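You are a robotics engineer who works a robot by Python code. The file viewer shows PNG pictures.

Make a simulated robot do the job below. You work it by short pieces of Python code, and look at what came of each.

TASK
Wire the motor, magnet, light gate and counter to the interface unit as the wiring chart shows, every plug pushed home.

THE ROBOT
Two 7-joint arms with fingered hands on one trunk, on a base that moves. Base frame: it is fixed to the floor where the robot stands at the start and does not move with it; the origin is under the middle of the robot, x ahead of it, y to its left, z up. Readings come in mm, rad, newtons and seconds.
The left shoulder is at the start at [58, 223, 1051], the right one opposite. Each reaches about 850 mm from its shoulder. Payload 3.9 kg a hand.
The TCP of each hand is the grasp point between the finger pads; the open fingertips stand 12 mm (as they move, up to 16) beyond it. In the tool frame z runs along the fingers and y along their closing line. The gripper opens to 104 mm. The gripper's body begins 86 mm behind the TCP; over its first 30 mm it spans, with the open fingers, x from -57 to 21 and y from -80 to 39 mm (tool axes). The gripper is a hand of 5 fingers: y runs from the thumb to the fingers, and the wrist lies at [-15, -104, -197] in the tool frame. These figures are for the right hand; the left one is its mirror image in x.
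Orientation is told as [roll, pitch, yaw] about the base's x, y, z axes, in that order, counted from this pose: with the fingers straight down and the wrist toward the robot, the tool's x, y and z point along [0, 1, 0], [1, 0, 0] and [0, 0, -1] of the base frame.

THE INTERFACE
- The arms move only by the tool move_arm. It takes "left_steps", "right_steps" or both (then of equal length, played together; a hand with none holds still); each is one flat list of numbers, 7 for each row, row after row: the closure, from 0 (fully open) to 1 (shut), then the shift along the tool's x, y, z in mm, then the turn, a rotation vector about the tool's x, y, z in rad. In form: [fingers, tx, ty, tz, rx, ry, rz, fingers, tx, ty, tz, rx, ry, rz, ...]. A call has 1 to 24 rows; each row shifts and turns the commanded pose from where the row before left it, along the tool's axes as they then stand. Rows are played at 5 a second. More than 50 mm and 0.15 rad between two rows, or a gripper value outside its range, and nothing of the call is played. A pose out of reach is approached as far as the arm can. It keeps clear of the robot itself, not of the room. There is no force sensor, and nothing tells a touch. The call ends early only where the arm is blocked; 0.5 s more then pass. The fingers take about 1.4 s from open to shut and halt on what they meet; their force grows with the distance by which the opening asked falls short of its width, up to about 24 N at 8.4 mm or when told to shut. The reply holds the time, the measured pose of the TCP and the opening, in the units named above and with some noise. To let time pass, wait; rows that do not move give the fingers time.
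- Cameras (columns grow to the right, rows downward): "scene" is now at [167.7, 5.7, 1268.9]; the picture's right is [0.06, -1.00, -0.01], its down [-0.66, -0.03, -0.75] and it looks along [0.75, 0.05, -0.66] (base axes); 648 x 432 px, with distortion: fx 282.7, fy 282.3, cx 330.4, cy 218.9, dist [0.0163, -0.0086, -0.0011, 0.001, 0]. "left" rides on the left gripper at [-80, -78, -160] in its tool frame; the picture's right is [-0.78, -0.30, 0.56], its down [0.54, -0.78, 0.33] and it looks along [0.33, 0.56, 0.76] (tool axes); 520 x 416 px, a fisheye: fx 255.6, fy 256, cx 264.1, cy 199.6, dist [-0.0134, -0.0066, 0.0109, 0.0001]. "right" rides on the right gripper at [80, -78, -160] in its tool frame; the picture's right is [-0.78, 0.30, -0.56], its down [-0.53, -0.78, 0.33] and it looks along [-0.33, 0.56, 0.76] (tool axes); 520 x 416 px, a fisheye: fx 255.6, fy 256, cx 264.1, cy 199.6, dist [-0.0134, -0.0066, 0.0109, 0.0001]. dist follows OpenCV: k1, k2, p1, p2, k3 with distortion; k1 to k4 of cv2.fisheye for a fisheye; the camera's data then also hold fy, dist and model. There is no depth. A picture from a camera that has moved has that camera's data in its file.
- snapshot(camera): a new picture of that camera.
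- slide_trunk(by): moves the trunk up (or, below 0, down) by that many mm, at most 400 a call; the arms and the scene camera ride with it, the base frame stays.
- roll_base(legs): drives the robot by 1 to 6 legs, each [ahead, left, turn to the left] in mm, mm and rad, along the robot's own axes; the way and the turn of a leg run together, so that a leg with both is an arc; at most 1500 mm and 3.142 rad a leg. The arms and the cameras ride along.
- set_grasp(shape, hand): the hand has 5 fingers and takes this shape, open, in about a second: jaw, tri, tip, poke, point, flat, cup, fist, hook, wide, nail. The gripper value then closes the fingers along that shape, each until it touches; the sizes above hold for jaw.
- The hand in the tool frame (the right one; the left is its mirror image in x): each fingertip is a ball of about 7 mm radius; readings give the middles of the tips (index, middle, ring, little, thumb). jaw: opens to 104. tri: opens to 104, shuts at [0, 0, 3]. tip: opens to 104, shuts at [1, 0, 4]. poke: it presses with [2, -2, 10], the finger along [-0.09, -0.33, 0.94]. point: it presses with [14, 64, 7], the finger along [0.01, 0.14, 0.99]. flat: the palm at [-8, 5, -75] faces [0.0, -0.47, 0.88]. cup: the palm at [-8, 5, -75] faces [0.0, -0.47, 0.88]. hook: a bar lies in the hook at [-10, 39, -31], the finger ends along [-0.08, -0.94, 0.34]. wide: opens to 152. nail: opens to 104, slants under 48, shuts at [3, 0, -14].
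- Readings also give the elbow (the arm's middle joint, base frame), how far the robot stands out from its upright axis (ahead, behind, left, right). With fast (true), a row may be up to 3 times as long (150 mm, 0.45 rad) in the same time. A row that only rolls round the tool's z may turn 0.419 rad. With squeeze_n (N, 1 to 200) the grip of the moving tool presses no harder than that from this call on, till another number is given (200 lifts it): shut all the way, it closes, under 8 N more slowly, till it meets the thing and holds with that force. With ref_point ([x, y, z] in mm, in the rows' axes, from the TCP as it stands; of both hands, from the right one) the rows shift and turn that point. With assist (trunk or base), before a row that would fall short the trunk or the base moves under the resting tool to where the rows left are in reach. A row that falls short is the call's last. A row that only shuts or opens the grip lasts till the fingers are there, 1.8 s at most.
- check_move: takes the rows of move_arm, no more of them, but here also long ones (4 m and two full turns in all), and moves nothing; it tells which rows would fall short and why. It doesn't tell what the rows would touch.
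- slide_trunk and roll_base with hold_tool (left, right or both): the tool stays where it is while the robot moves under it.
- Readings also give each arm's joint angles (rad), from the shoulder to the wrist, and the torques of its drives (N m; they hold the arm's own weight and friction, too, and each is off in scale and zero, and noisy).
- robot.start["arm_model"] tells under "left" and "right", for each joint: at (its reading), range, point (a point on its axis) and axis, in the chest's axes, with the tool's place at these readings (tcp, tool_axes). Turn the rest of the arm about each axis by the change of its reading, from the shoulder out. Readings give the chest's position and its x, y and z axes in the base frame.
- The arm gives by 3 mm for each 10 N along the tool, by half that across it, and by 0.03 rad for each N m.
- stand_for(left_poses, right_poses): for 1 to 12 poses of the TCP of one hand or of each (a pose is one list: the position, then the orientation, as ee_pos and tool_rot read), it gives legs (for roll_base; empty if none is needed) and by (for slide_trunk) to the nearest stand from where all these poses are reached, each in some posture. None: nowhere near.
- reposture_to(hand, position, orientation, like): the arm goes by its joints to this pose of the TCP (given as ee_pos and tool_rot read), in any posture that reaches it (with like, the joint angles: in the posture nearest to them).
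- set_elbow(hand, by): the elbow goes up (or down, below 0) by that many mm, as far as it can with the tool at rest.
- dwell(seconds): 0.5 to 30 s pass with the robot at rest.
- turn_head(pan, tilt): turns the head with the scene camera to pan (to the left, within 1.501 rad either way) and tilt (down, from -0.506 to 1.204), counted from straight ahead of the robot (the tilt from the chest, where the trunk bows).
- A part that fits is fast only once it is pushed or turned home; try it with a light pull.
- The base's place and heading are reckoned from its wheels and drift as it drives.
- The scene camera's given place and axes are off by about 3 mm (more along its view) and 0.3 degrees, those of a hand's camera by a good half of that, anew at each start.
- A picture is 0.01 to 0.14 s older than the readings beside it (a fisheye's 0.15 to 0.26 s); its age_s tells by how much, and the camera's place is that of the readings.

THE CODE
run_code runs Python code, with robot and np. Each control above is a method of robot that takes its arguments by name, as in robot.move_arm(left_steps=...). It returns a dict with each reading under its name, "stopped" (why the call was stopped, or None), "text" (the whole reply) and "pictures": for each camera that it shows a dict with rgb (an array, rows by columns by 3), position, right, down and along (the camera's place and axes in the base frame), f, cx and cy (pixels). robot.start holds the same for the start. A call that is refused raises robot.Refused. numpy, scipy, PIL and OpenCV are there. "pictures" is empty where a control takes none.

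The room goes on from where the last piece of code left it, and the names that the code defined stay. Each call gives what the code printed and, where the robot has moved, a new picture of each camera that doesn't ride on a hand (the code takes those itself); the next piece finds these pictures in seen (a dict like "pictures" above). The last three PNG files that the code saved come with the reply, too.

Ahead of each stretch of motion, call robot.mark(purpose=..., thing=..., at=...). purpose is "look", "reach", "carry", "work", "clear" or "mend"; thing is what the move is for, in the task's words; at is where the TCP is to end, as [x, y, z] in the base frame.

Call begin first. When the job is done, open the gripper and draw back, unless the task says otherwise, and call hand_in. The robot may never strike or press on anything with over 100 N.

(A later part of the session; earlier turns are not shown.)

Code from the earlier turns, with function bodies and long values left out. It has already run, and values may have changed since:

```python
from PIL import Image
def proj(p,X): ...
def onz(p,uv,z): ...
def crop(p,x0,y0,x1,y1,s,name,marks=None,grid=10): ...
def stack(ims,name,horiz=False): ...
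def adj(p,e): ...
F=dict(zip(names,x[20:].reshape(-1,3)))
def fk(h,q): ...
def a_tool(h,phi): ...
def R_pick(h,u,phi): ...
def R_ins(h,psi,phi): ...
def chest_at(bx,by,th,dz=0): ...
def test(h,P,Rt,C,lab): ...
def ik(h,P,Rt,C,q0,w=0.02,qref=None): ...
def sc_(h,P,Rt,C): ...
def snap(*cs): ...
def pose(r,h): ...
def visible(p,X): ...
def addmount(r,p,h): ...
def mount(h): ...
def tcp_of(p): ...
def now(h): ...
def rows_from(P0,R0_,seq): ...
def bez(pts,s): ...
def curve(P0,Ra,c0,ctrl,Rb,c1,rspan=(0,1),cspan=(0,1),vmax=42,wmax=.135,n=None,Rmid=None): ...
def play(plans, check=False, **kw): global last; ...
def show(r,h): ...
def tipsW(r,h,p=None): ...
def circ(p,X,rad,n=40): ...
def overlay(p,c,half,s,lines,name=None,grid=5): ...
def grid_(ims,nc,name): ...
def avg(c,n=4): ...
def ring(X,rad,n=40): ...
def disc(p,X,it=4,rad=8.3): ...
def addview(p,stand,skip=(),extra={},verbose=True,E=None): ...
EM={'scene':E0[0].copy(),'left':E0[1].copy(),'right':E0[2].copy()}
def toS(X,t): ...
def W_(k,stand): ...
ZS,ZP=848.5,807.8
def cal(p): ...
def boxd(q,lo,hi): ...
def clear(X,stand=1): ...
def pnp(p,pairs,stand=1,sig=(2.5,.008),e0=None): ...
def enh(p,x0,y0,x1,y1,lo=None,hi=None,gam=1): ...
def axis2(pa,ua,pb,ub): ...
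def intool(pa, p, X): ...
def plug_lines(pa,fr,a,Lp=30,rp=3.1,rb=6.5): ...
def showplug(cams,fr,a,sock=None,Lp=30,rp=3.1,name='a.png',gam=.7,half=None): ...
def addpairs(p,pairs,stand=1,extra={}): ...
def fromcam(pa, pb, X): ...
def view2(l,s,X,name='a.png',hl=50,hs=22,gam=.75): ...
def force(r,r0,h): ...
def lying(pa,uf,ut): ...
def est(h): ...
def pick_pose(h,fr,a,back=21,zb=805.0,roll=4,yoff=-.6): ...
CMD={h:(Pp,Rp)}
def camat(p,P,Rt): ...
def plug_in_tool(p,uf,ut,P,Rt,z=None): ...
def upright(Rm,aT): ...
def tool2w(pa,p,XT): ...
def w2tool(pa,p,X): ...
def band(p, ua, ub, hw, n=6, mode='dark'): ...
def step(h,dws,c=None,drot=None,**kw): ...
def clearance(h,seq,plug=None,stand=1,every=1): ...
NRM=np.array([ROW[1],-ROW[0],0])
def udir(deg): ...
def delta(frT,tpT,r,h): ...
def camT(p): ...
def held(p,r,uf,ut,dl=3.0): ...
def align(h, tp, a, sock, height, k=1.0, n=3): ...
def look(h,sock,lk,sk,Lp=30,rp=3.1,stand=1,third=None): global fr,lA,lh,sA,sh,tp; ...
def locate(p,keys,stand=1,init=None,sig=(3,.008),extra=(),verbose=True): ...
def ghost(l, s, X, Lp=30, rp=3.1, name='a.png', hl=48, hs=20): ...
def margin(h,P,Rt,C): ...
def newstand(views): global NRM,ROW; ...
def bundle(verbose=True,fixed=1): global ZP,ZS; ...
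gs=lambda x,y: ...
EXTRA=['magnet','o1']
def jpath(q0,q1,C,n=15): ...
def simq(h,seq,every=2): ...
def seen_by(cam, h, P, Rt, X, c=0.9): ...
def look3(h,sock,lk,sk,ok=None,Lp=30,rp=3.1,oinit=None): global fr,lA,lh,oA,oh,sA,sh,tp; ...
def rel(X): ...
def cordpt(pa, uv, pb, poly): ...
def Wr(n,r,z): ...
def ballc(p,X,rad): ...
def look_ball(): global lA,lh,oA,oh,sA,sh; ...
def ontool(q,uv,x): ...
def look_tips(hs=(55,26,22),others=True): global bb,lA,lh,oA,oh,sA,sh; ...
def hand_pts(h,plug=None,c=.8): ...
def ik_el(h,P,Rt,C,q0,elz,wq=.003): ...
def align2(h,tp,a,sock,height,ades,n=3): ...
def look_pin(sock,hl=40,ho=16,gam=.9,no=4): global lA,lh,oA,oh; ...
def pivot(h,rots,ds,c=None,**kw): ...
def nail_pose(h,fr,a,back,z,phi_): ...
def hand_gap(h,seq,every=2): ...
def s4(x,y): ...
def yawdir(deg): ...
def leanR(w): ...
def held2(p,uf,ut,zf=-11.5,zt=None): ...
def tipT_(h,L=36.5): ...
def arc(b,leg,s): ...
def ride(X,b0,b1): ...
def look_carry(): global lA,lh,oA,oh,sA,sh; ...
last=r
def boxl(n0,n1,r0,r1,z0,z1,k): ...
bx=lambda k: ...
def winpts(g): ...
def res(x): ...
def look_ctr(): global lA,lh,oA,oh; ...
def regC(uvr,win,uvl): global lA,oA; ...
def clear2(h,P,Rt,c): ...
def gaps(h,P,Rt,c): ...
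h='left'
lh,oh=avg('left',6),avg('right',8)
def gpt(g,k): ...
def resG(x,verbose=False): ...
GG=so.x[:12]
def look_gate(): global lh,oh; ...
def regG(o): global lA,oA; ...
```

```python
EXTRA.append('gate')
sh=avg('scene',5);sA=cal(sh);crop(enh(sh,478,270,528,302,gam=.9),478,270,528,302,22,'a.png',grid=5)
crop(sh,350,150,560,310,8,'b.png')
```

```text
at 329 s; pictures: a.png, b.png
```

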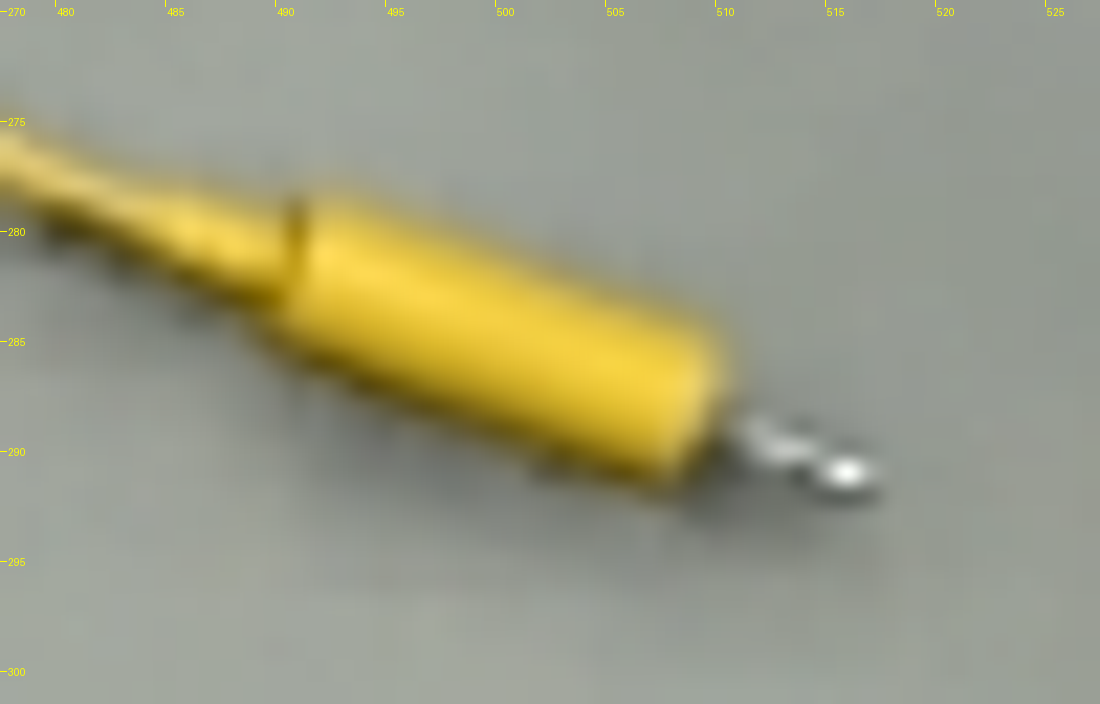

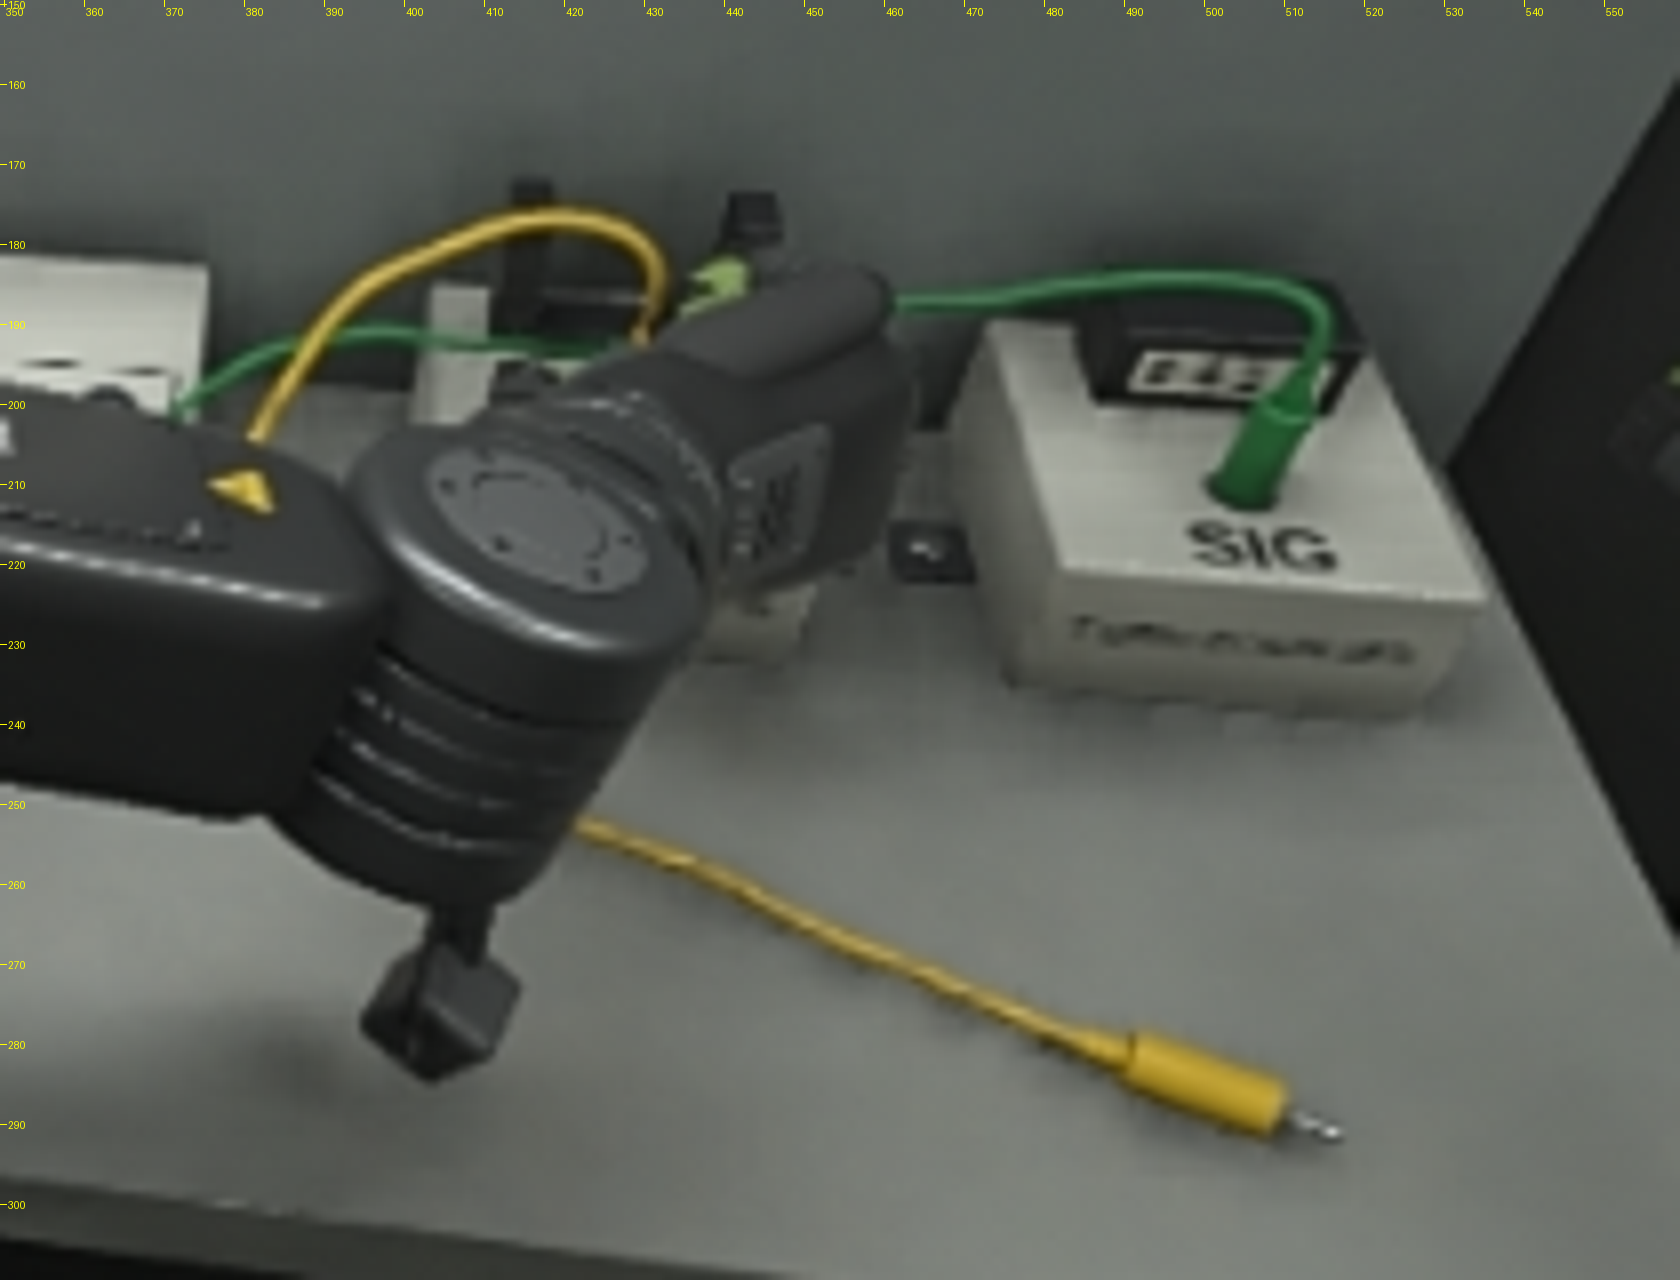

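```python
f_=onz(sA,(508.7,288),ZP);r_=onz(sA,(490.7,281.8),ZP);a_=(f_-r_)/np.linalg.norm(f_-r_);print(rel(f_),a_,np.linalg.norm(f_-r_))
Pp,Rp=nail_pose('left',f_,a_,21,806.3,np.radians(85))
P0,Ra=CMD['left'];back=-Ra[:,2];Pa=P0+[0,0,-.5];Ph=Pp+[0,0,26]
seq=[(Pa,Ra,.78),(Pa,Ra,.78),(Pa+back*6,Ra,.78),(Pa+back*18,Ra,.78)]+curve(Pa+back*18,Ra,.78,[Pa+back*70,np.array([700,-350,910.]),Ph+[0,0,55],Ph],Rp,.76,rspan=(.08,.85),vmax=35)
print(len(seq),play({'left':(P0,Ra,seq)},check=True));clearance('left',seq[2:],None,every=3);print(hand_gap('left',seq));simq('left',seq,4);print(gaps('left',Pp,Rp,.76),gaps('left',Ph,Rp,.76))
```

```text
[-163.74 -448.84  806.6 ] [-0.26 -0.97  0.  ] 29.35434164945174
20 every row is in reach
left fingertips at the last pose, as now bent (base frame): [[680.0, -401.0, 831.0], [671.0, -382.0, 876.0], [675.0, -366.0, 881.0], [676.0, -354.0, 885.0], [659.0, -394.0, 833.0]]
0 [ 830. -270.  865.] 0.78 [(-0.0, 'dipM', 'pluggate'), (2.5, 'dipR', 'pluggate'), (3.7, 'tipT', 'pluggate')]
3 [ 792. -286.  877.] 0.78 [(24.8, 'tipI', 'gate'), (25.9, 'dipI', 'gate'), (28.3, 'tipT', 'gate')]
6 [ 753. -312.  886.] 0.77 [(53.2, 'tipI', 'gate'), (57.1, 'dipI', 'gate'), (63.4, 'tipT', 'gate')]
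9 [ 718. -342.  886.] 0.77 [(75.0, 'dipI', 'counter'), (80.0, 'ipT', 'table'), (80.2, 'tipI', 'counter')]
12 [ 691. -371.  874.] 0.77 [(71.7, 'ipT', 'table'), (76.4, 'tipT', 'table'), (80.3, 'tipI', 'table')]
15 [ 676. -391.  848.] 0.76 [(52.3, 'ipT', 'table'), (54.1, 'tipI', 'table'), (54.6, 'tipT', 'table')]
17 [ 671. -397.  817.] 0.76 [(21.6, 'ipT', 'table'), (23.1, 'tipI', 'table'), (23.8, 'tipT', 'table')]
[139, 133, 113, 92, 74, 62, 56, 57, 61, 68]
0 [ 1.72  0.16 -1.89  1.47  0.13 -0.86  0.31] 0.0 [ 537.   50. 1043.]
4 [ 1.74  0.16 -1.89  1.58  0.15 -0.96  0.32] 0.0 [ 537.   50. 1050.]
8 [ 1.72  0.06 -1.67  1.59  0.44 -1.25  0.51] 0.0 [ 539.   15. 1046.]
12 [ 1.64 -0.06 -1.48  1.5   0.6  -1.44  0.78] 0.0 [ 536.  -25. 1026.]
16 [ 1.51 -0.12 -1.33  1.41  0.68 -1.49  1.08] 0.0 [527. -44. 988.]
19 [ 1.42 -0.13 -1.33  1.38  0.64 -1.44  1.18] 0.0 [519. -46. 959.]
[(83, 'mcpI', 'mcpI'), (84, 'cam', 'palm'), (88, 'mcpI', 'pipI')] [(68, 'mcpI', 'mcpI'), (74, 'mcpI', 'pipI'), (86, 'cam', 'palm')]
at 329 s; pictures: scene
```

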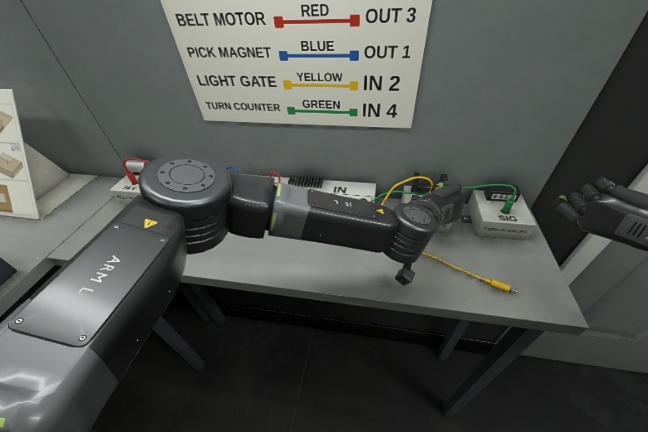

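```python
robot.mark(purpose='clear',thing='yellow plug in the light gate',at=[float(x) for x in seq[5][0]])
r=play({'left':(P0,Ra,seq[:6])});snap('left');g1=avg('left',3);g2=avg('right',4)
robot.mark(purpose='reach',thing='second yellow plug',at=[float(x) for x in Pp])
r=play({'left':(seq[5][0],seq[5][1],seq[6:])});CMD['left']=seq[-1][:2];show(r,'left')
c=proj(cal(g1),F['gate']+[0,0,12])[0];a_=overlay(enh(cal(g1),int(c[0])-35,int(c[1])-35,int(c[0])+35,int(c[1])+35,gam=.8),c,35,12,[])
b_=crop(enh(g2,240,45,290,95,gam=.7),240,45,290,95,17,None,grid=5);stack([a_,b_],'a.png',True)
snap('left');ll=avg('left',4);Image.fromarray(ll['rgb']).resize((1040,832),Image.LANCZOS).save('b.png');crop(enh(ll,235,195,325,285,gam=.8),235,195,325,285,11,'c.png',grid=5)
```

```text
t 334.7 left pos [669.8, -396.3, 818.0] rot [-0.082, 0.002, -0.261] w 24.5 tips [-1.6, 18.8, -14.8] [-2.1, -21.1, -16.1] 
 q [1.606, -0.11, -1.546, 1.386, 0.843, -1.314, 1.33] tau [13.85, -0.2, 4.09, 0.6, -0.75, 0.29, -0.2] el [529.6, -38.8, 1015.3] chest [173.5, -209.7, 1060.1]
at 335 s; pictures: scene, a.png, b.png, c.png
```

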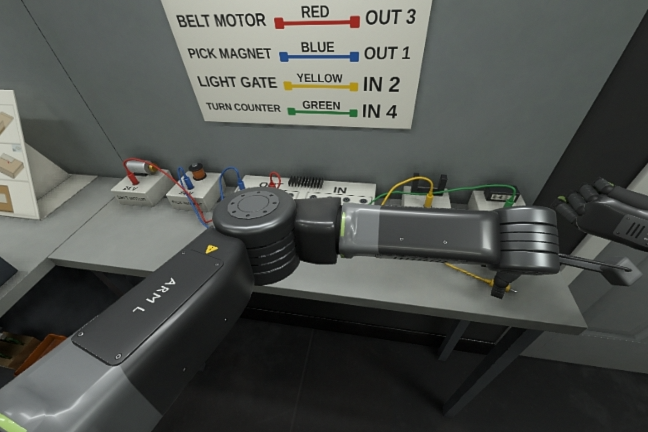

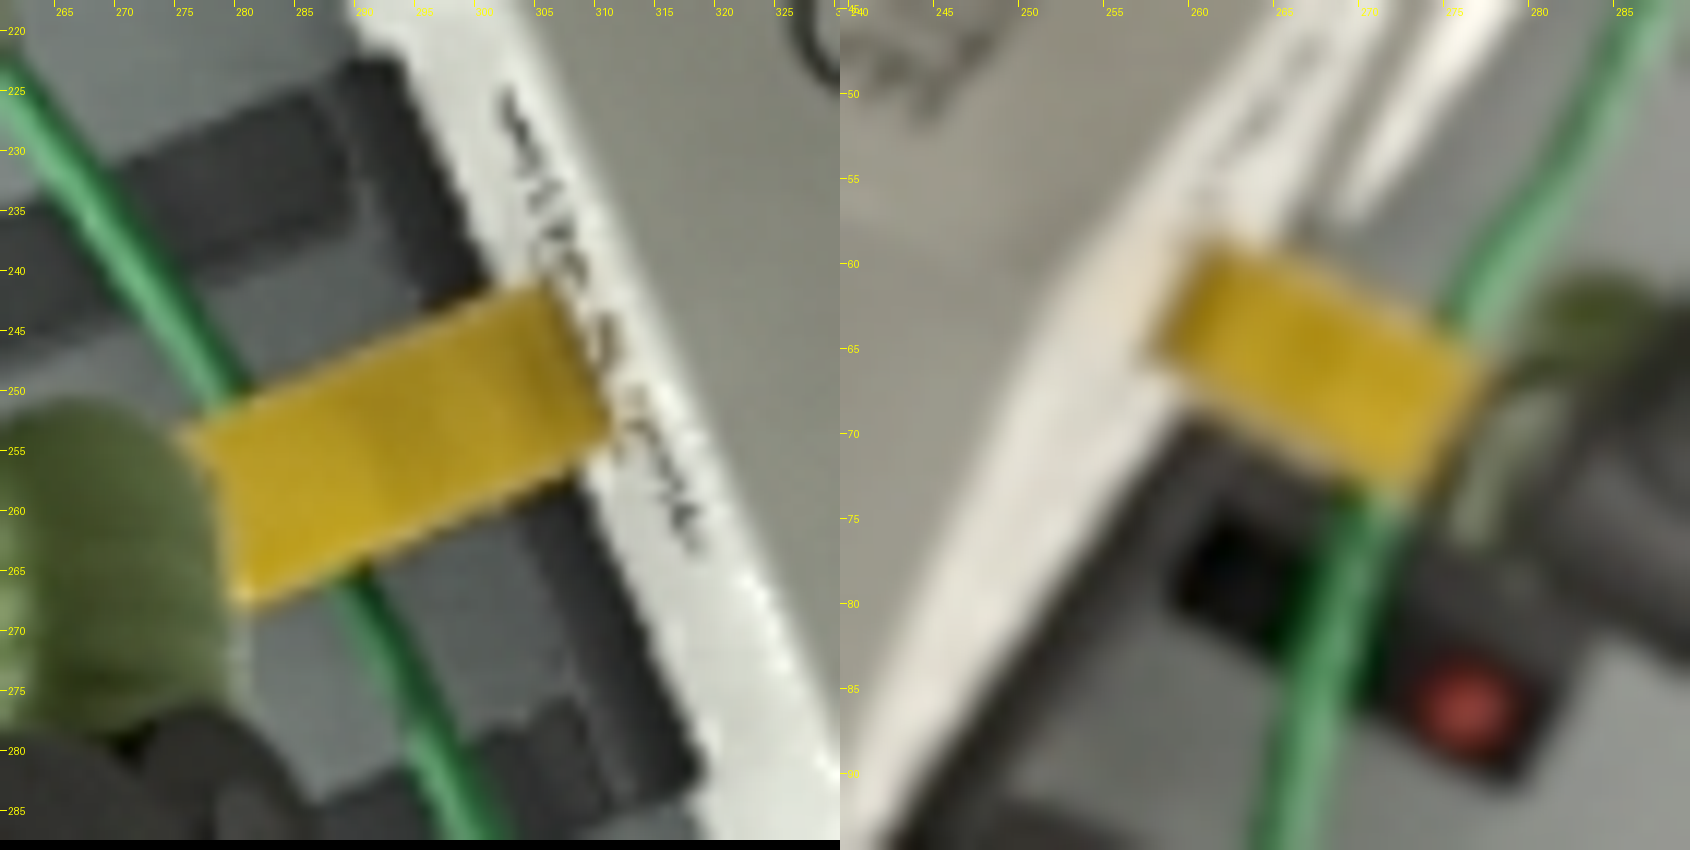

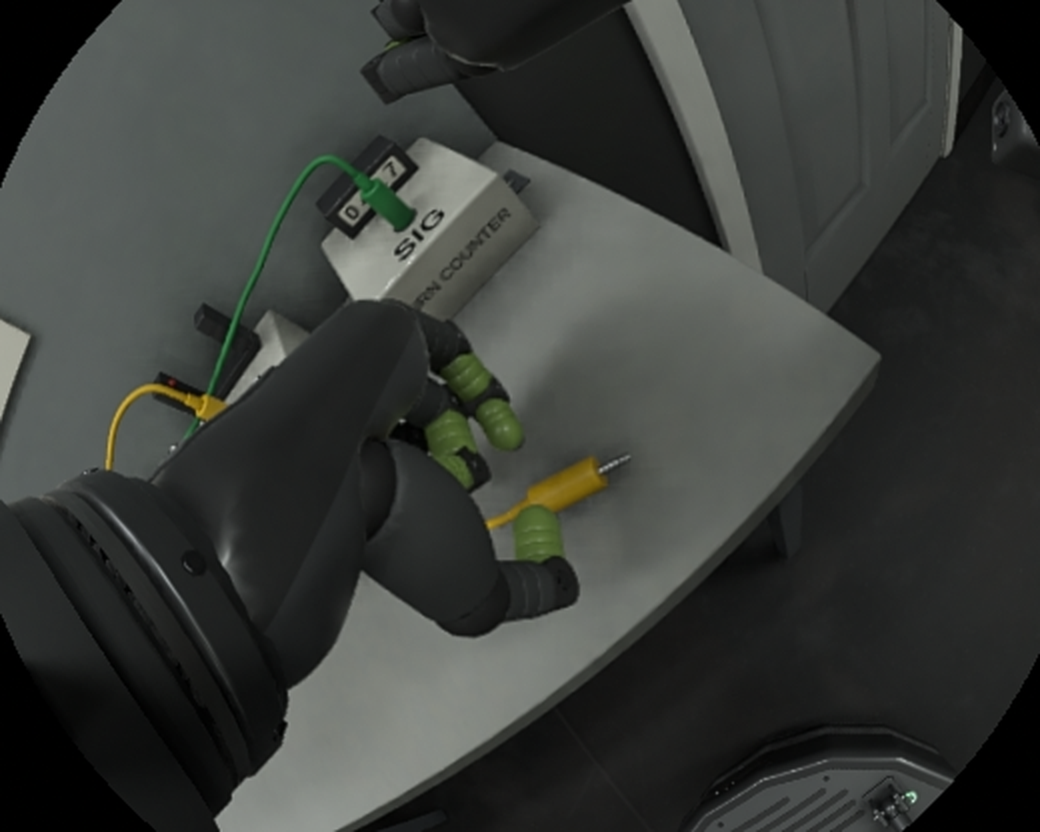

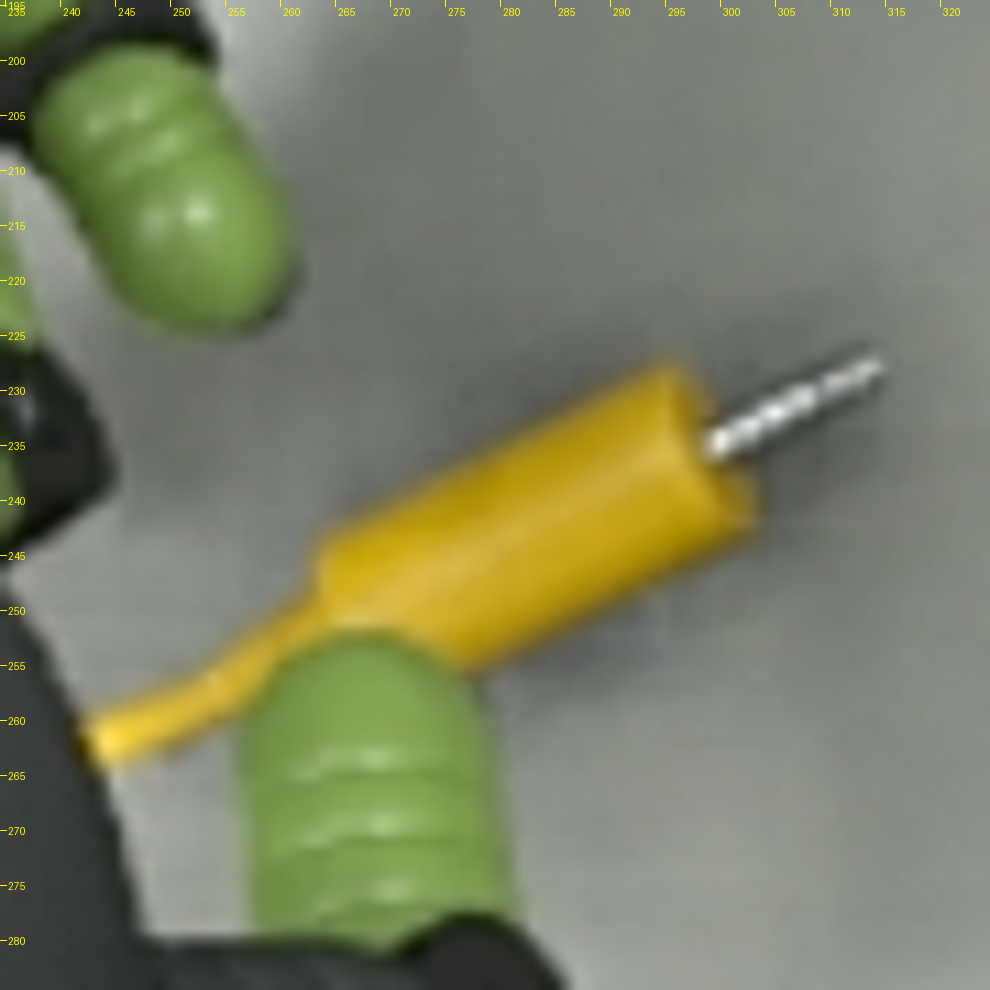

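```python
d,e=pnp(g1,[(gpt(GG,'bR'),(293.7,222),.4),(gpt(GG,'bL'),(319.7,283),.4)],sig=(1.3,.004));gA=adj(g1,EM['left']+d);print(e,'gate plug foot',proj(gA,[F['gate']-6.3*NRM,F['gate']-6.3*NRM+[0,0,1]]))
pa=cal(ll);f_,a_,L_=lying(pa,(298.5,235.3),(314.7,227.3));off=CMD['left'][0]-tool2w(pa,ll,np.zeros(3));print(rel(f_),a_,L_,off)
Pl,Rl=CMD['left'];Pp,Rp=nail_pose('left',f_,a_,21.5,806.4,np.radians(85));Pp=Pp+off*[1,1,.5];print(Pp-Pl)
seq=[(Pp+[0,0,dz],Rp,.76) for dz in (18,10,4,1,0)]
r=play({'left':(Pl,Rl,seq)});CMD['left']=seq[-1][:2];show(r,'left');print(pose(r,'left')[0]-Pp)
r_free=last
r=step('left',[[0,0,0]]*3,c=1.0,squeeze_n=6)
snap('left');lh=avg('left',4);crop(enh(lh,220,180,330,290,gam=.8),220,180,330,290,10,'a.png',grid=5)
```

```text
[[-0.08  0.  ]
 [ 0.07 -0.02]] gate plug foot [[309.26 247.19]
 [308.18 247.66]]
[-167.14 -449.92  806.6 ] [-0.31 -0.95  0.  ] 14.002344073364164 [1.27 1.81 0.26]
[ -0.75   0.67 -25.77]
t 336.0 left pos [668.5, -396.5, 792.7] rot [-0.079, 0.004, -0.319] w 25.1 tips [-1.6, 18.8, -14.8] [-2.1, -21.1, -16.1] 
 q [1.56, -0.096, -1.571, 1.381, 0.813, -1.25, 1.285] tau [13.56, -1.53, 3.74, 0.33, -0.5, 0.18, -0.2] el [531.8, -31.7, 999.1] chest [174.0, -209.5, 1059.7]
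[-1.99 -0.45  1.04]
moved [-0.2  0.   0. ] asked [0. 0. 0.] lag [-2.19 -0.45  1.04] F [ 0.98 -0.91 -0.47]
t 337.2 left pos [668.3, -396.5, 792.7] rot [-0.079, 0.004, -0.319] w 11.9 tips [-3.1, 11.9, -14.5] [-2.1, -13.4, -15.0] 
 q [1.56, -0.096, -1.571, 1.381, 0.815, -1.25, 1.285] tau [13.5, -0.72, 3.71, 0.34, -0.64, 0.35, -0.17] el [531.8, -31.7, 999.1] chest [174.0, -209.5, 1059.6]
at 337 s; pictures: scene, a.png
```

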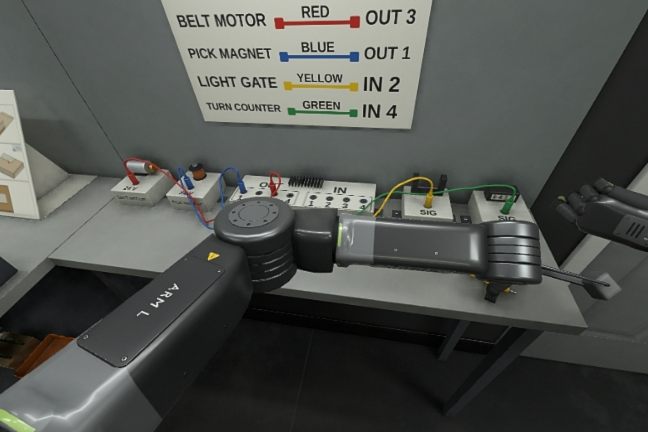

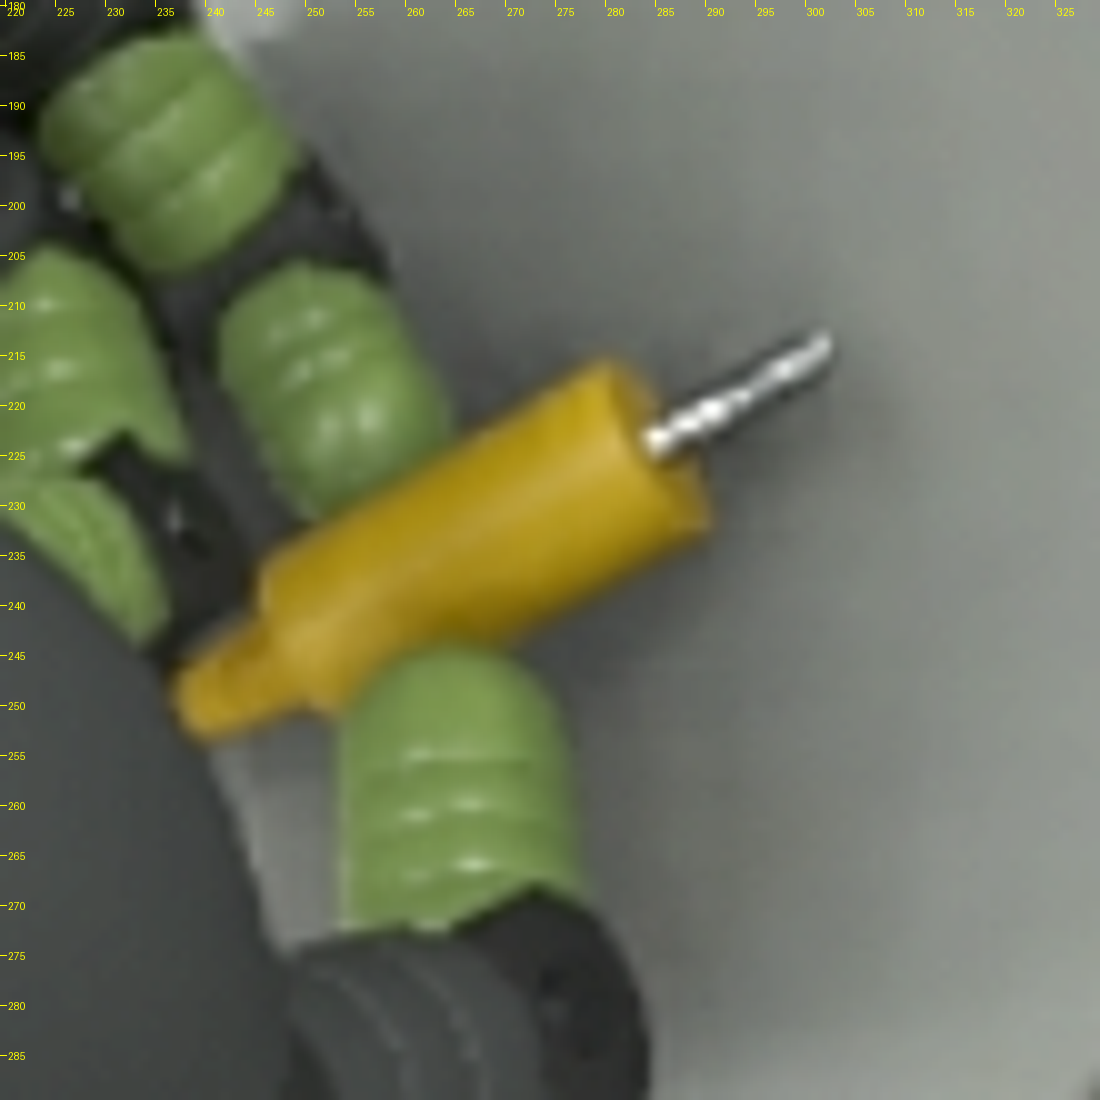

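```python
h='left';frT,tpT=held2(lh,(284.5,223.7),(302.3,213.7),-12.5,-11.5);print(frT,tpT)
sock=F['i2'].copy();Pl,Rl=CMD['left']
A_=Pl+[0,0,22];Rc=R_ins(h,np.radians(-35),np.radians(62));P1=Wr(-170,-190,930)
seq=[(Pl+[0,0,6],Rl,1),(Pl+[0,0,14],Rl,1),(A_,Rl,1)]+curve(A_,Rl,1,[A_+[-12,15,65],Wr(-190,-300,925),P1],Rc,1,rspan=(0,.9),vmax=28,wmax=.12)
print(len(seq),play({h:(Pl,Rl,seq)},check=True)[:300]);simq(h,seq,4);print(hand_gap(h,seq));clearance(h,seq[2:],tpT,every=4)
```

```text
[-23.82  -0.83 -12.5 ] [-37.96  -1.05 -11.5 ]
24 every row is in reach
left fingertips at the last pose, as now bent (base frame): [[626.0, -162.0, 935.0], [615.0, -135.0, 962.0], [617.0, -133.0, 980.0], [618.0, -132.0, 992.0], [640.0, -141.0, 937.0]]
0 [ 1.56 -0.09 -1.56  1.38  0.82 -1.25  1.28] 0.0 [ 530.  -34. 1000.]
4 [ 1.62 -0.05 -1.57  1.48  0.8  -1.24  1.2 ] 0.0 [ 534.  -21. 1019.]
8 [ 1.72  0.1  -1.64  1.74  0.68 -1.1   0.99] 0.0 [ 538.   29. 1047.]
12 [ 1.8   0.32 -1.72  1.98  0.55 -0.86  0.73] 0.0 [ 526.  100. 1074.]
16 [ 1.93  0.57 -1.87  2.11  0.46 -0.47  0.42] 0.0 [ 491.  176. 1105.]
20 [ 2.15  0.76 -2.15  2.09  0.31  0.05  0.17] 0.0 [ 441.  228. 1146.]
23 [ 2.25  0.86 -2.28  2.06  0.23  0.25  0.14] 0.0 [ 412.  253. 1155.]
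[73, 67, 69, 75, 89, 113, 142, 174, 207, 243, 281, 305]
0 [ 670. -396.  814.] 1 [(17.9, 'ipT', 'table'), (19.4, 'tipI', 'table'), (20.1, 'tipT', 'table')]
4 [ 663. -381.  845.] 1.0 [(42.5, 'ipT', 'table'), (48.3, 'tipT', 'table'), (48.7, 'pin', 'table')]
8 [ 654. -346.  877.] 1.0 [(68.1, 'ipT', 'table'), (69.5, 'pin', 'table'), (76.2, 'tipT', 'table')]
12 [ 645. -296.  902.] 1.0 [(83.5, 'pin', 'table'), (90.8, 'ipT', 'table'), (98.7, 'tipT', 'table')]
16 [ 641. -237.  920.] 1.0 [(92.0, 'pin', 'table'), (110.1, 'ipT', 'table'), (115.1, 'tipT', 'table')]
20 [ 644. -168.  930.] 1.0 [(97.4, 'pin', 'table'), (116.7, 'cam', 'table'), (123.0, 'ipT', 'table')]
21 [ 645. -160.  930.] 1.0 [(97.9, 'pin', 'table'), (116.6, 'cam', 'table'), (123.4, 'ipT', 'table')]
at 337 s; pictures: scene
```

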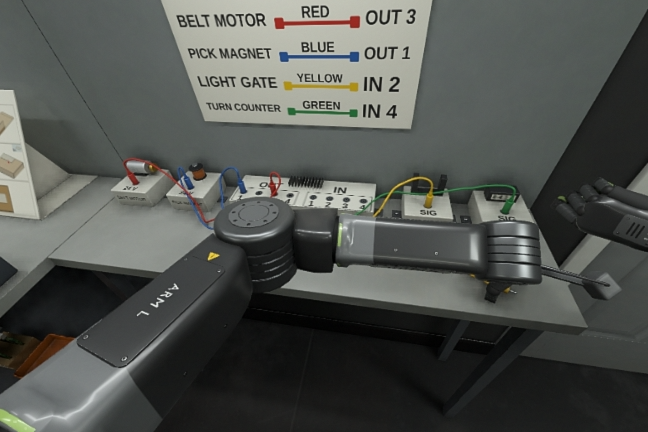

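```python
robot.mark(purpose='carry',thing='yellow plug to IN 2',at=[826,-56,868])
r=play({h:(Pl,Rl,seq)});CMD[h]=seq[-1][:2];show(r,h)
look_carry()
crop(sh,200,130,520,320,6,'b.png')
stack([Image.fromarray(lh['rgb']).resize((936,749),Image.LANCZOS),Image.fromarray(oh['rgb']).resize((936,749),Image.LANCZOS)],'c.png',True)
```

```text
t 342.5 left pos [643.6, -160.2, 931.3] rot [1.076, -0.002, -2.185] w 8.4 tips [-3.6, 11.1, -13.9] [-3.2, -13.5, -14.8] 
 q [2.283, 0.838, -2.311, 2.068, 0.312, 0.257, 0.079] tau [11.5, -2.21, 3.72, -1.51, 0.31, 0.18, -0.09] el [410.4, 251.9, 1161.3] chest [172.4, -207.3, 1059.5]
at 343 s; pictures: scene, a.png, b.png, c.png
```

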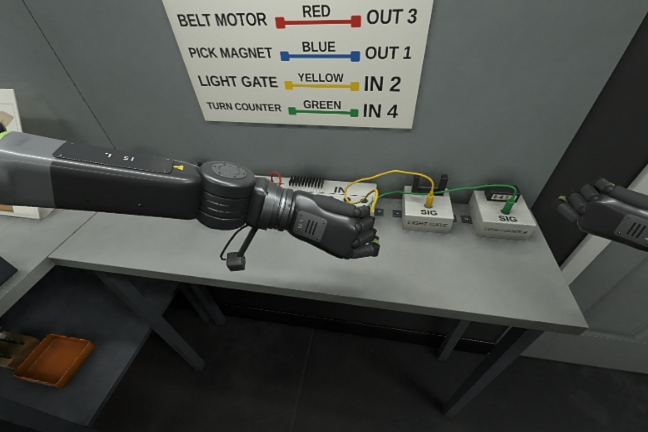

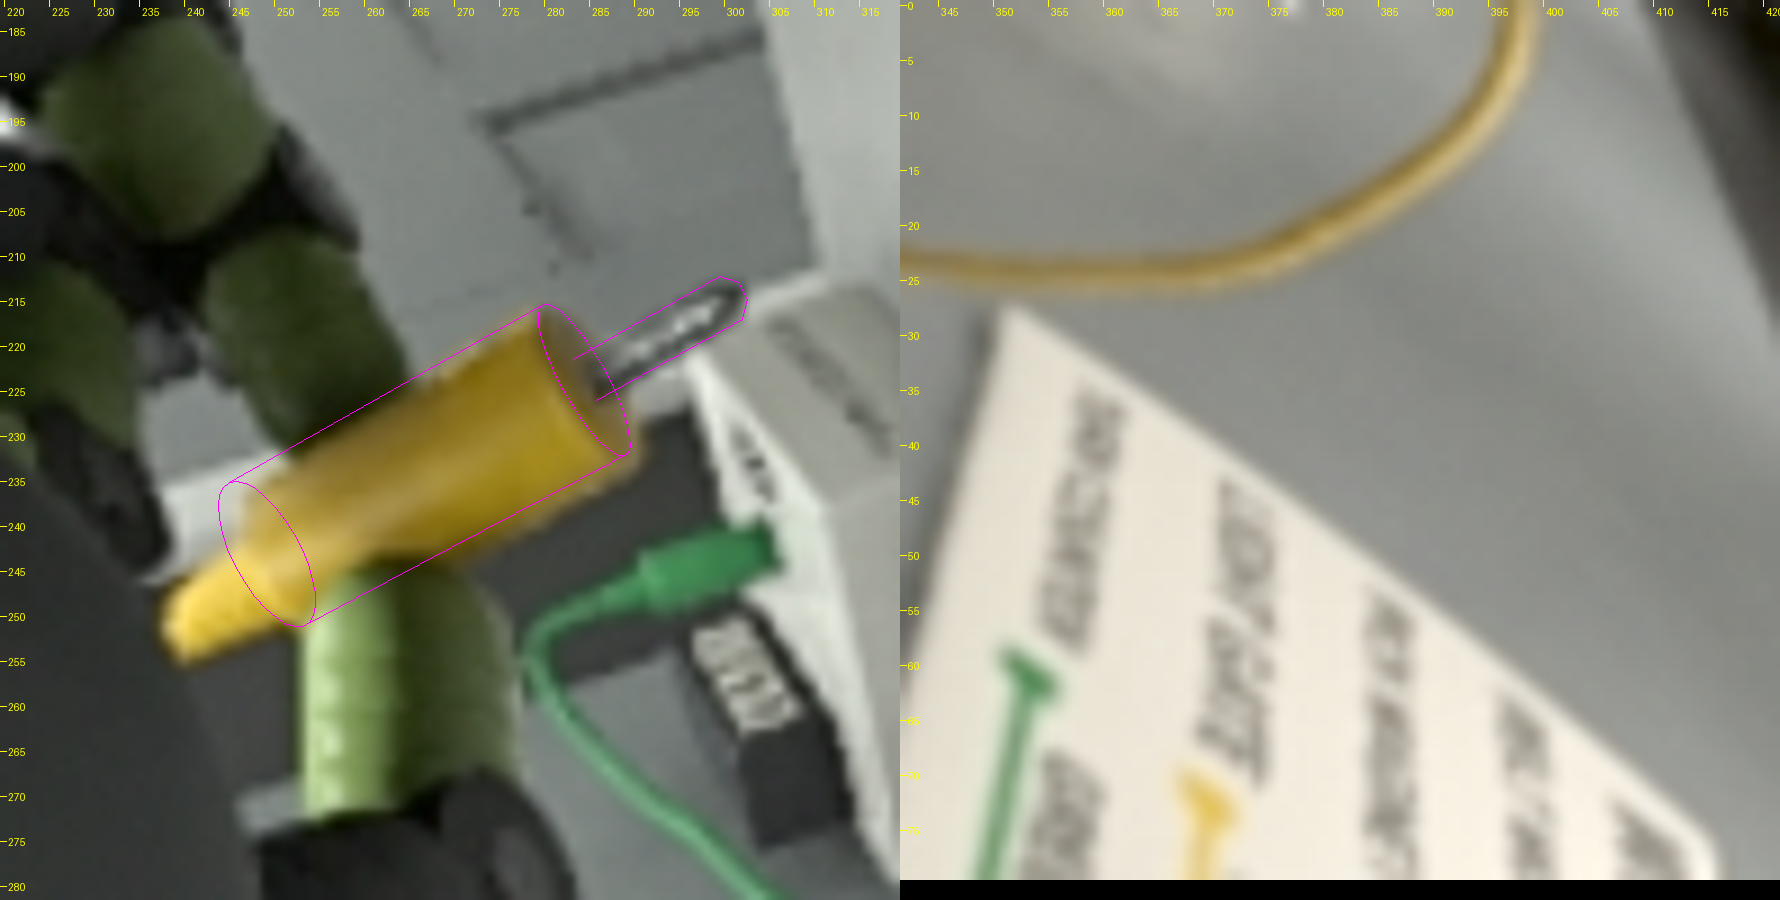

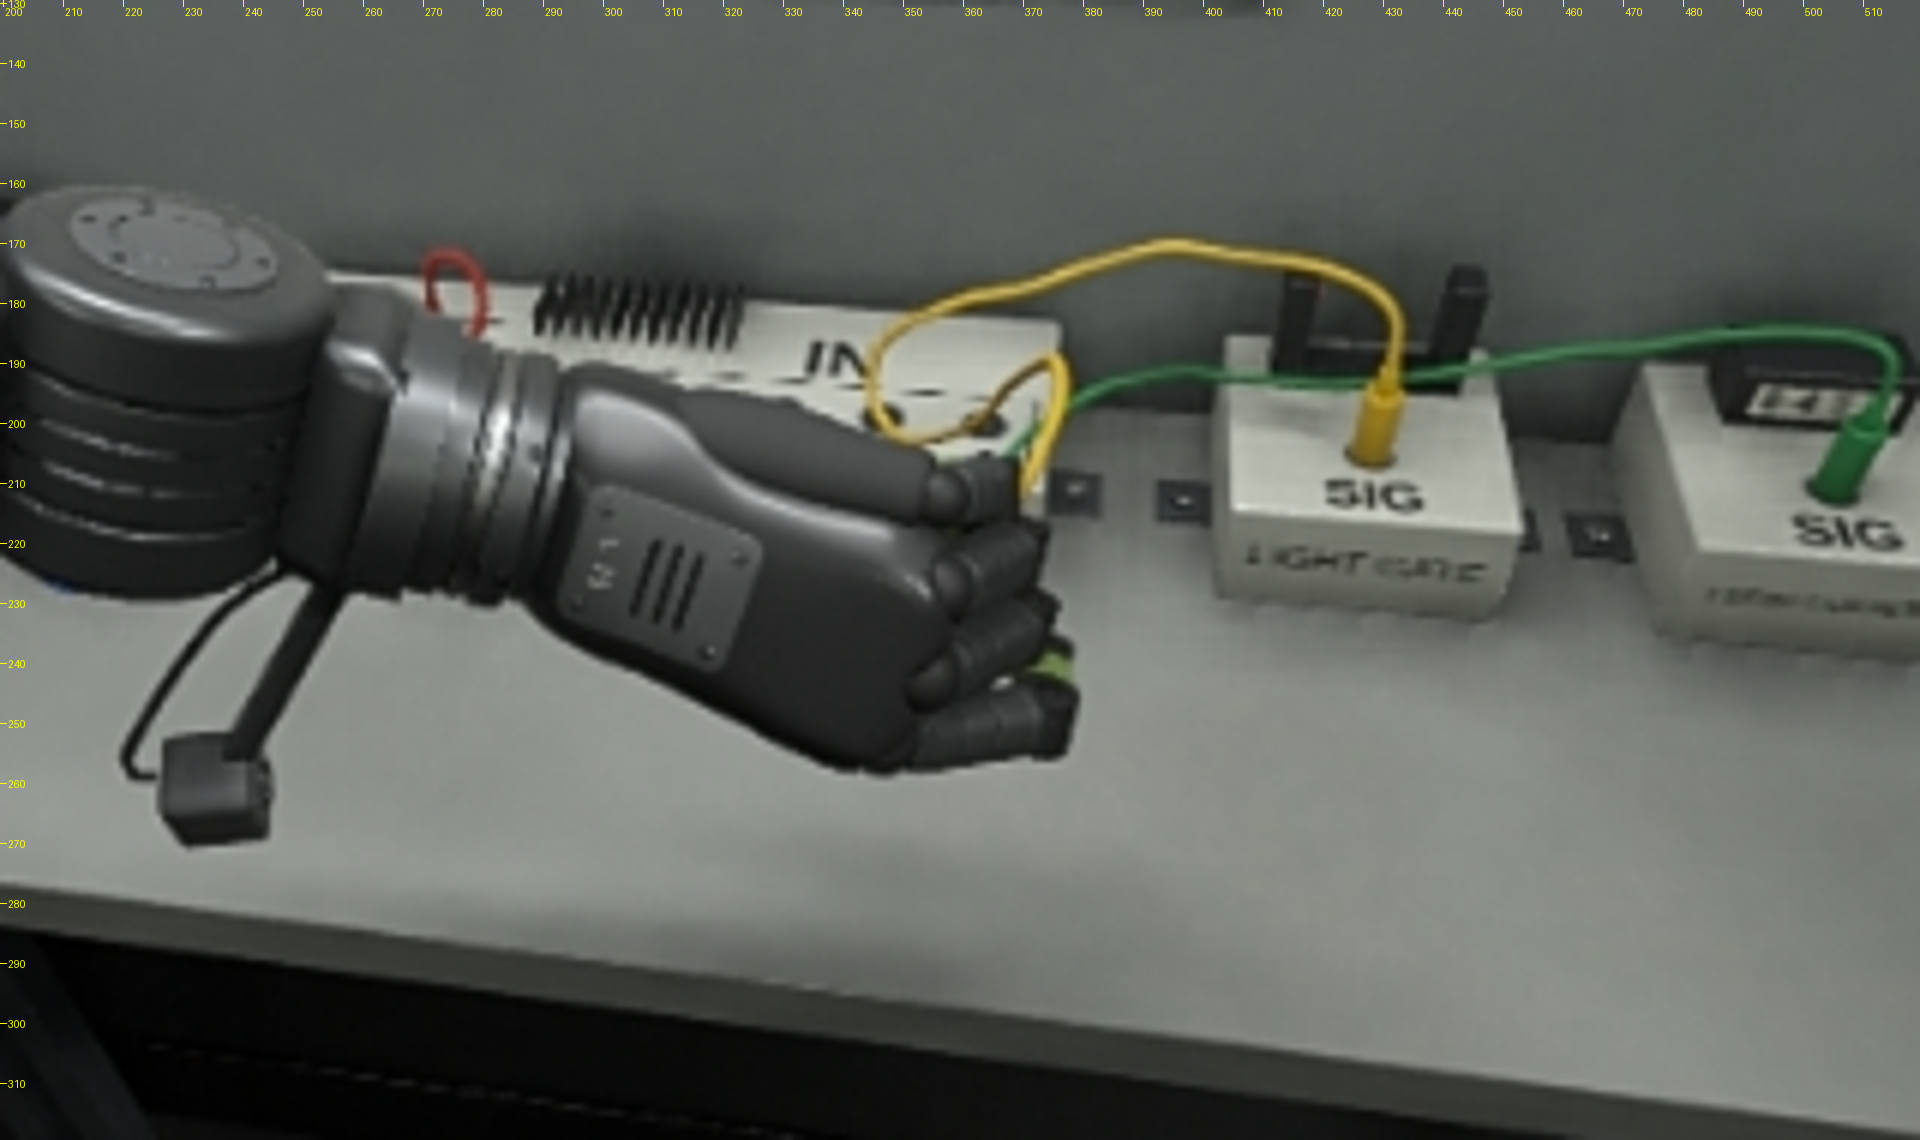

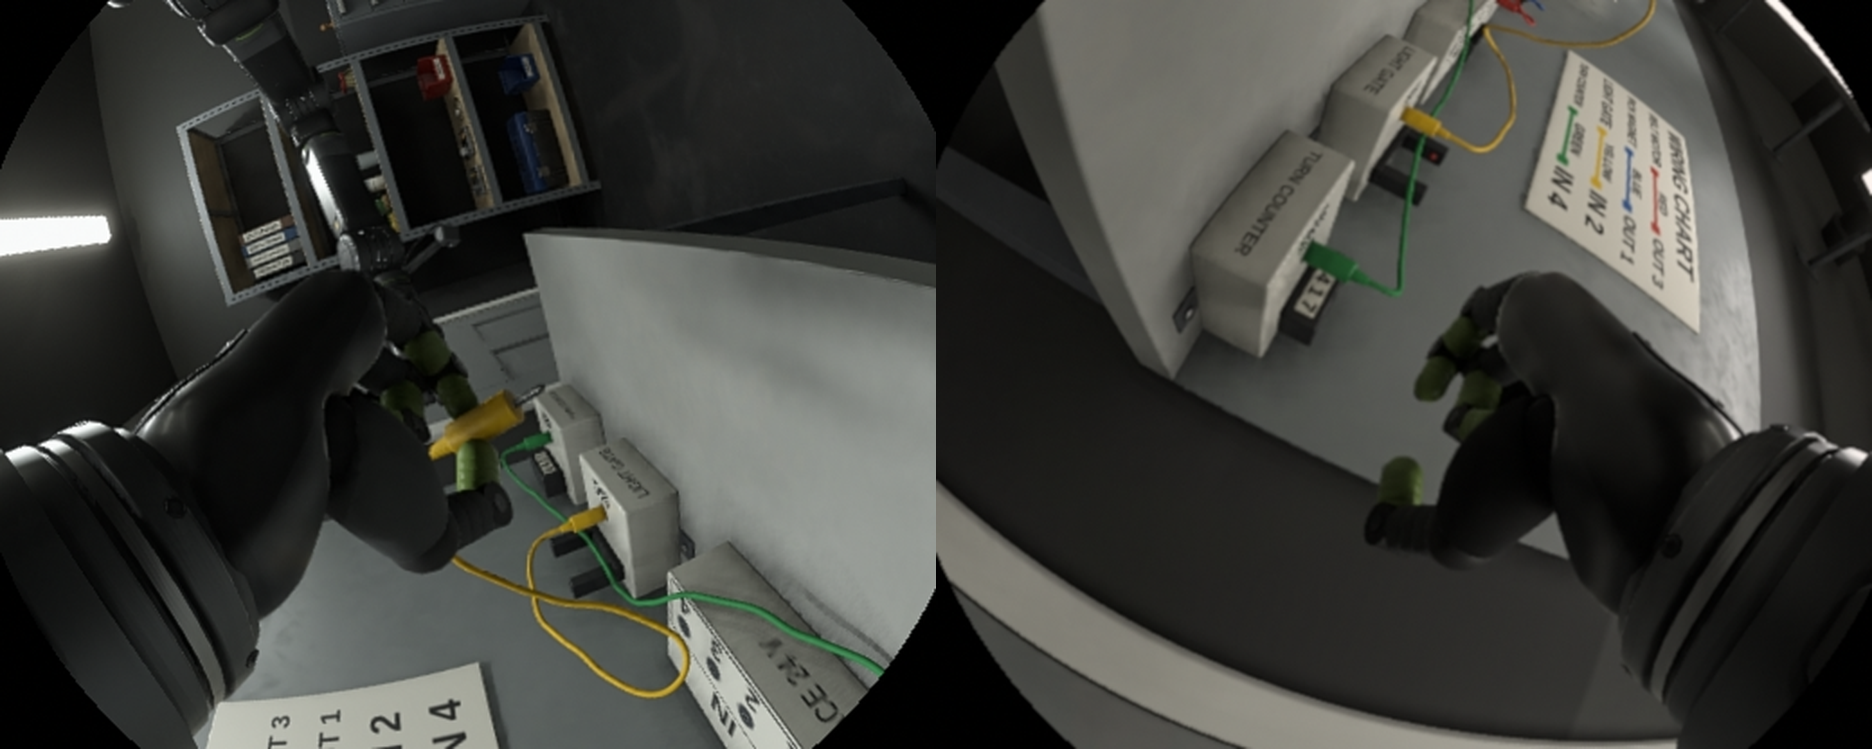

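```python
lh,sh=avg('left',4),avg('scene',5);lA,sA=cal(lh),cal(sh)
lA,_=locate(lh,['i2','i3'],sig=(1.5,.004))
crop(enh(lh,240,270,400,400,gam=.8),240,270,400,400,9,'a.png',grid=10)
crop(enh(sh,335,160,440,220,gam=.8),335,160,440,220,15,'b.png',grid=5)
crop(enh(oh,260,0,410,100,gam=.8),260,0,410,100,9,'c.png',grid=10)
```

```text
left d [ 0.04  0.28  0.04 -1.53 -1.32 -0.33] {'i2': [0.0, -0.1], 'i3': [-0.0, 0.1]}
at 343 s; pictures: a.png, b.png, c.png
```

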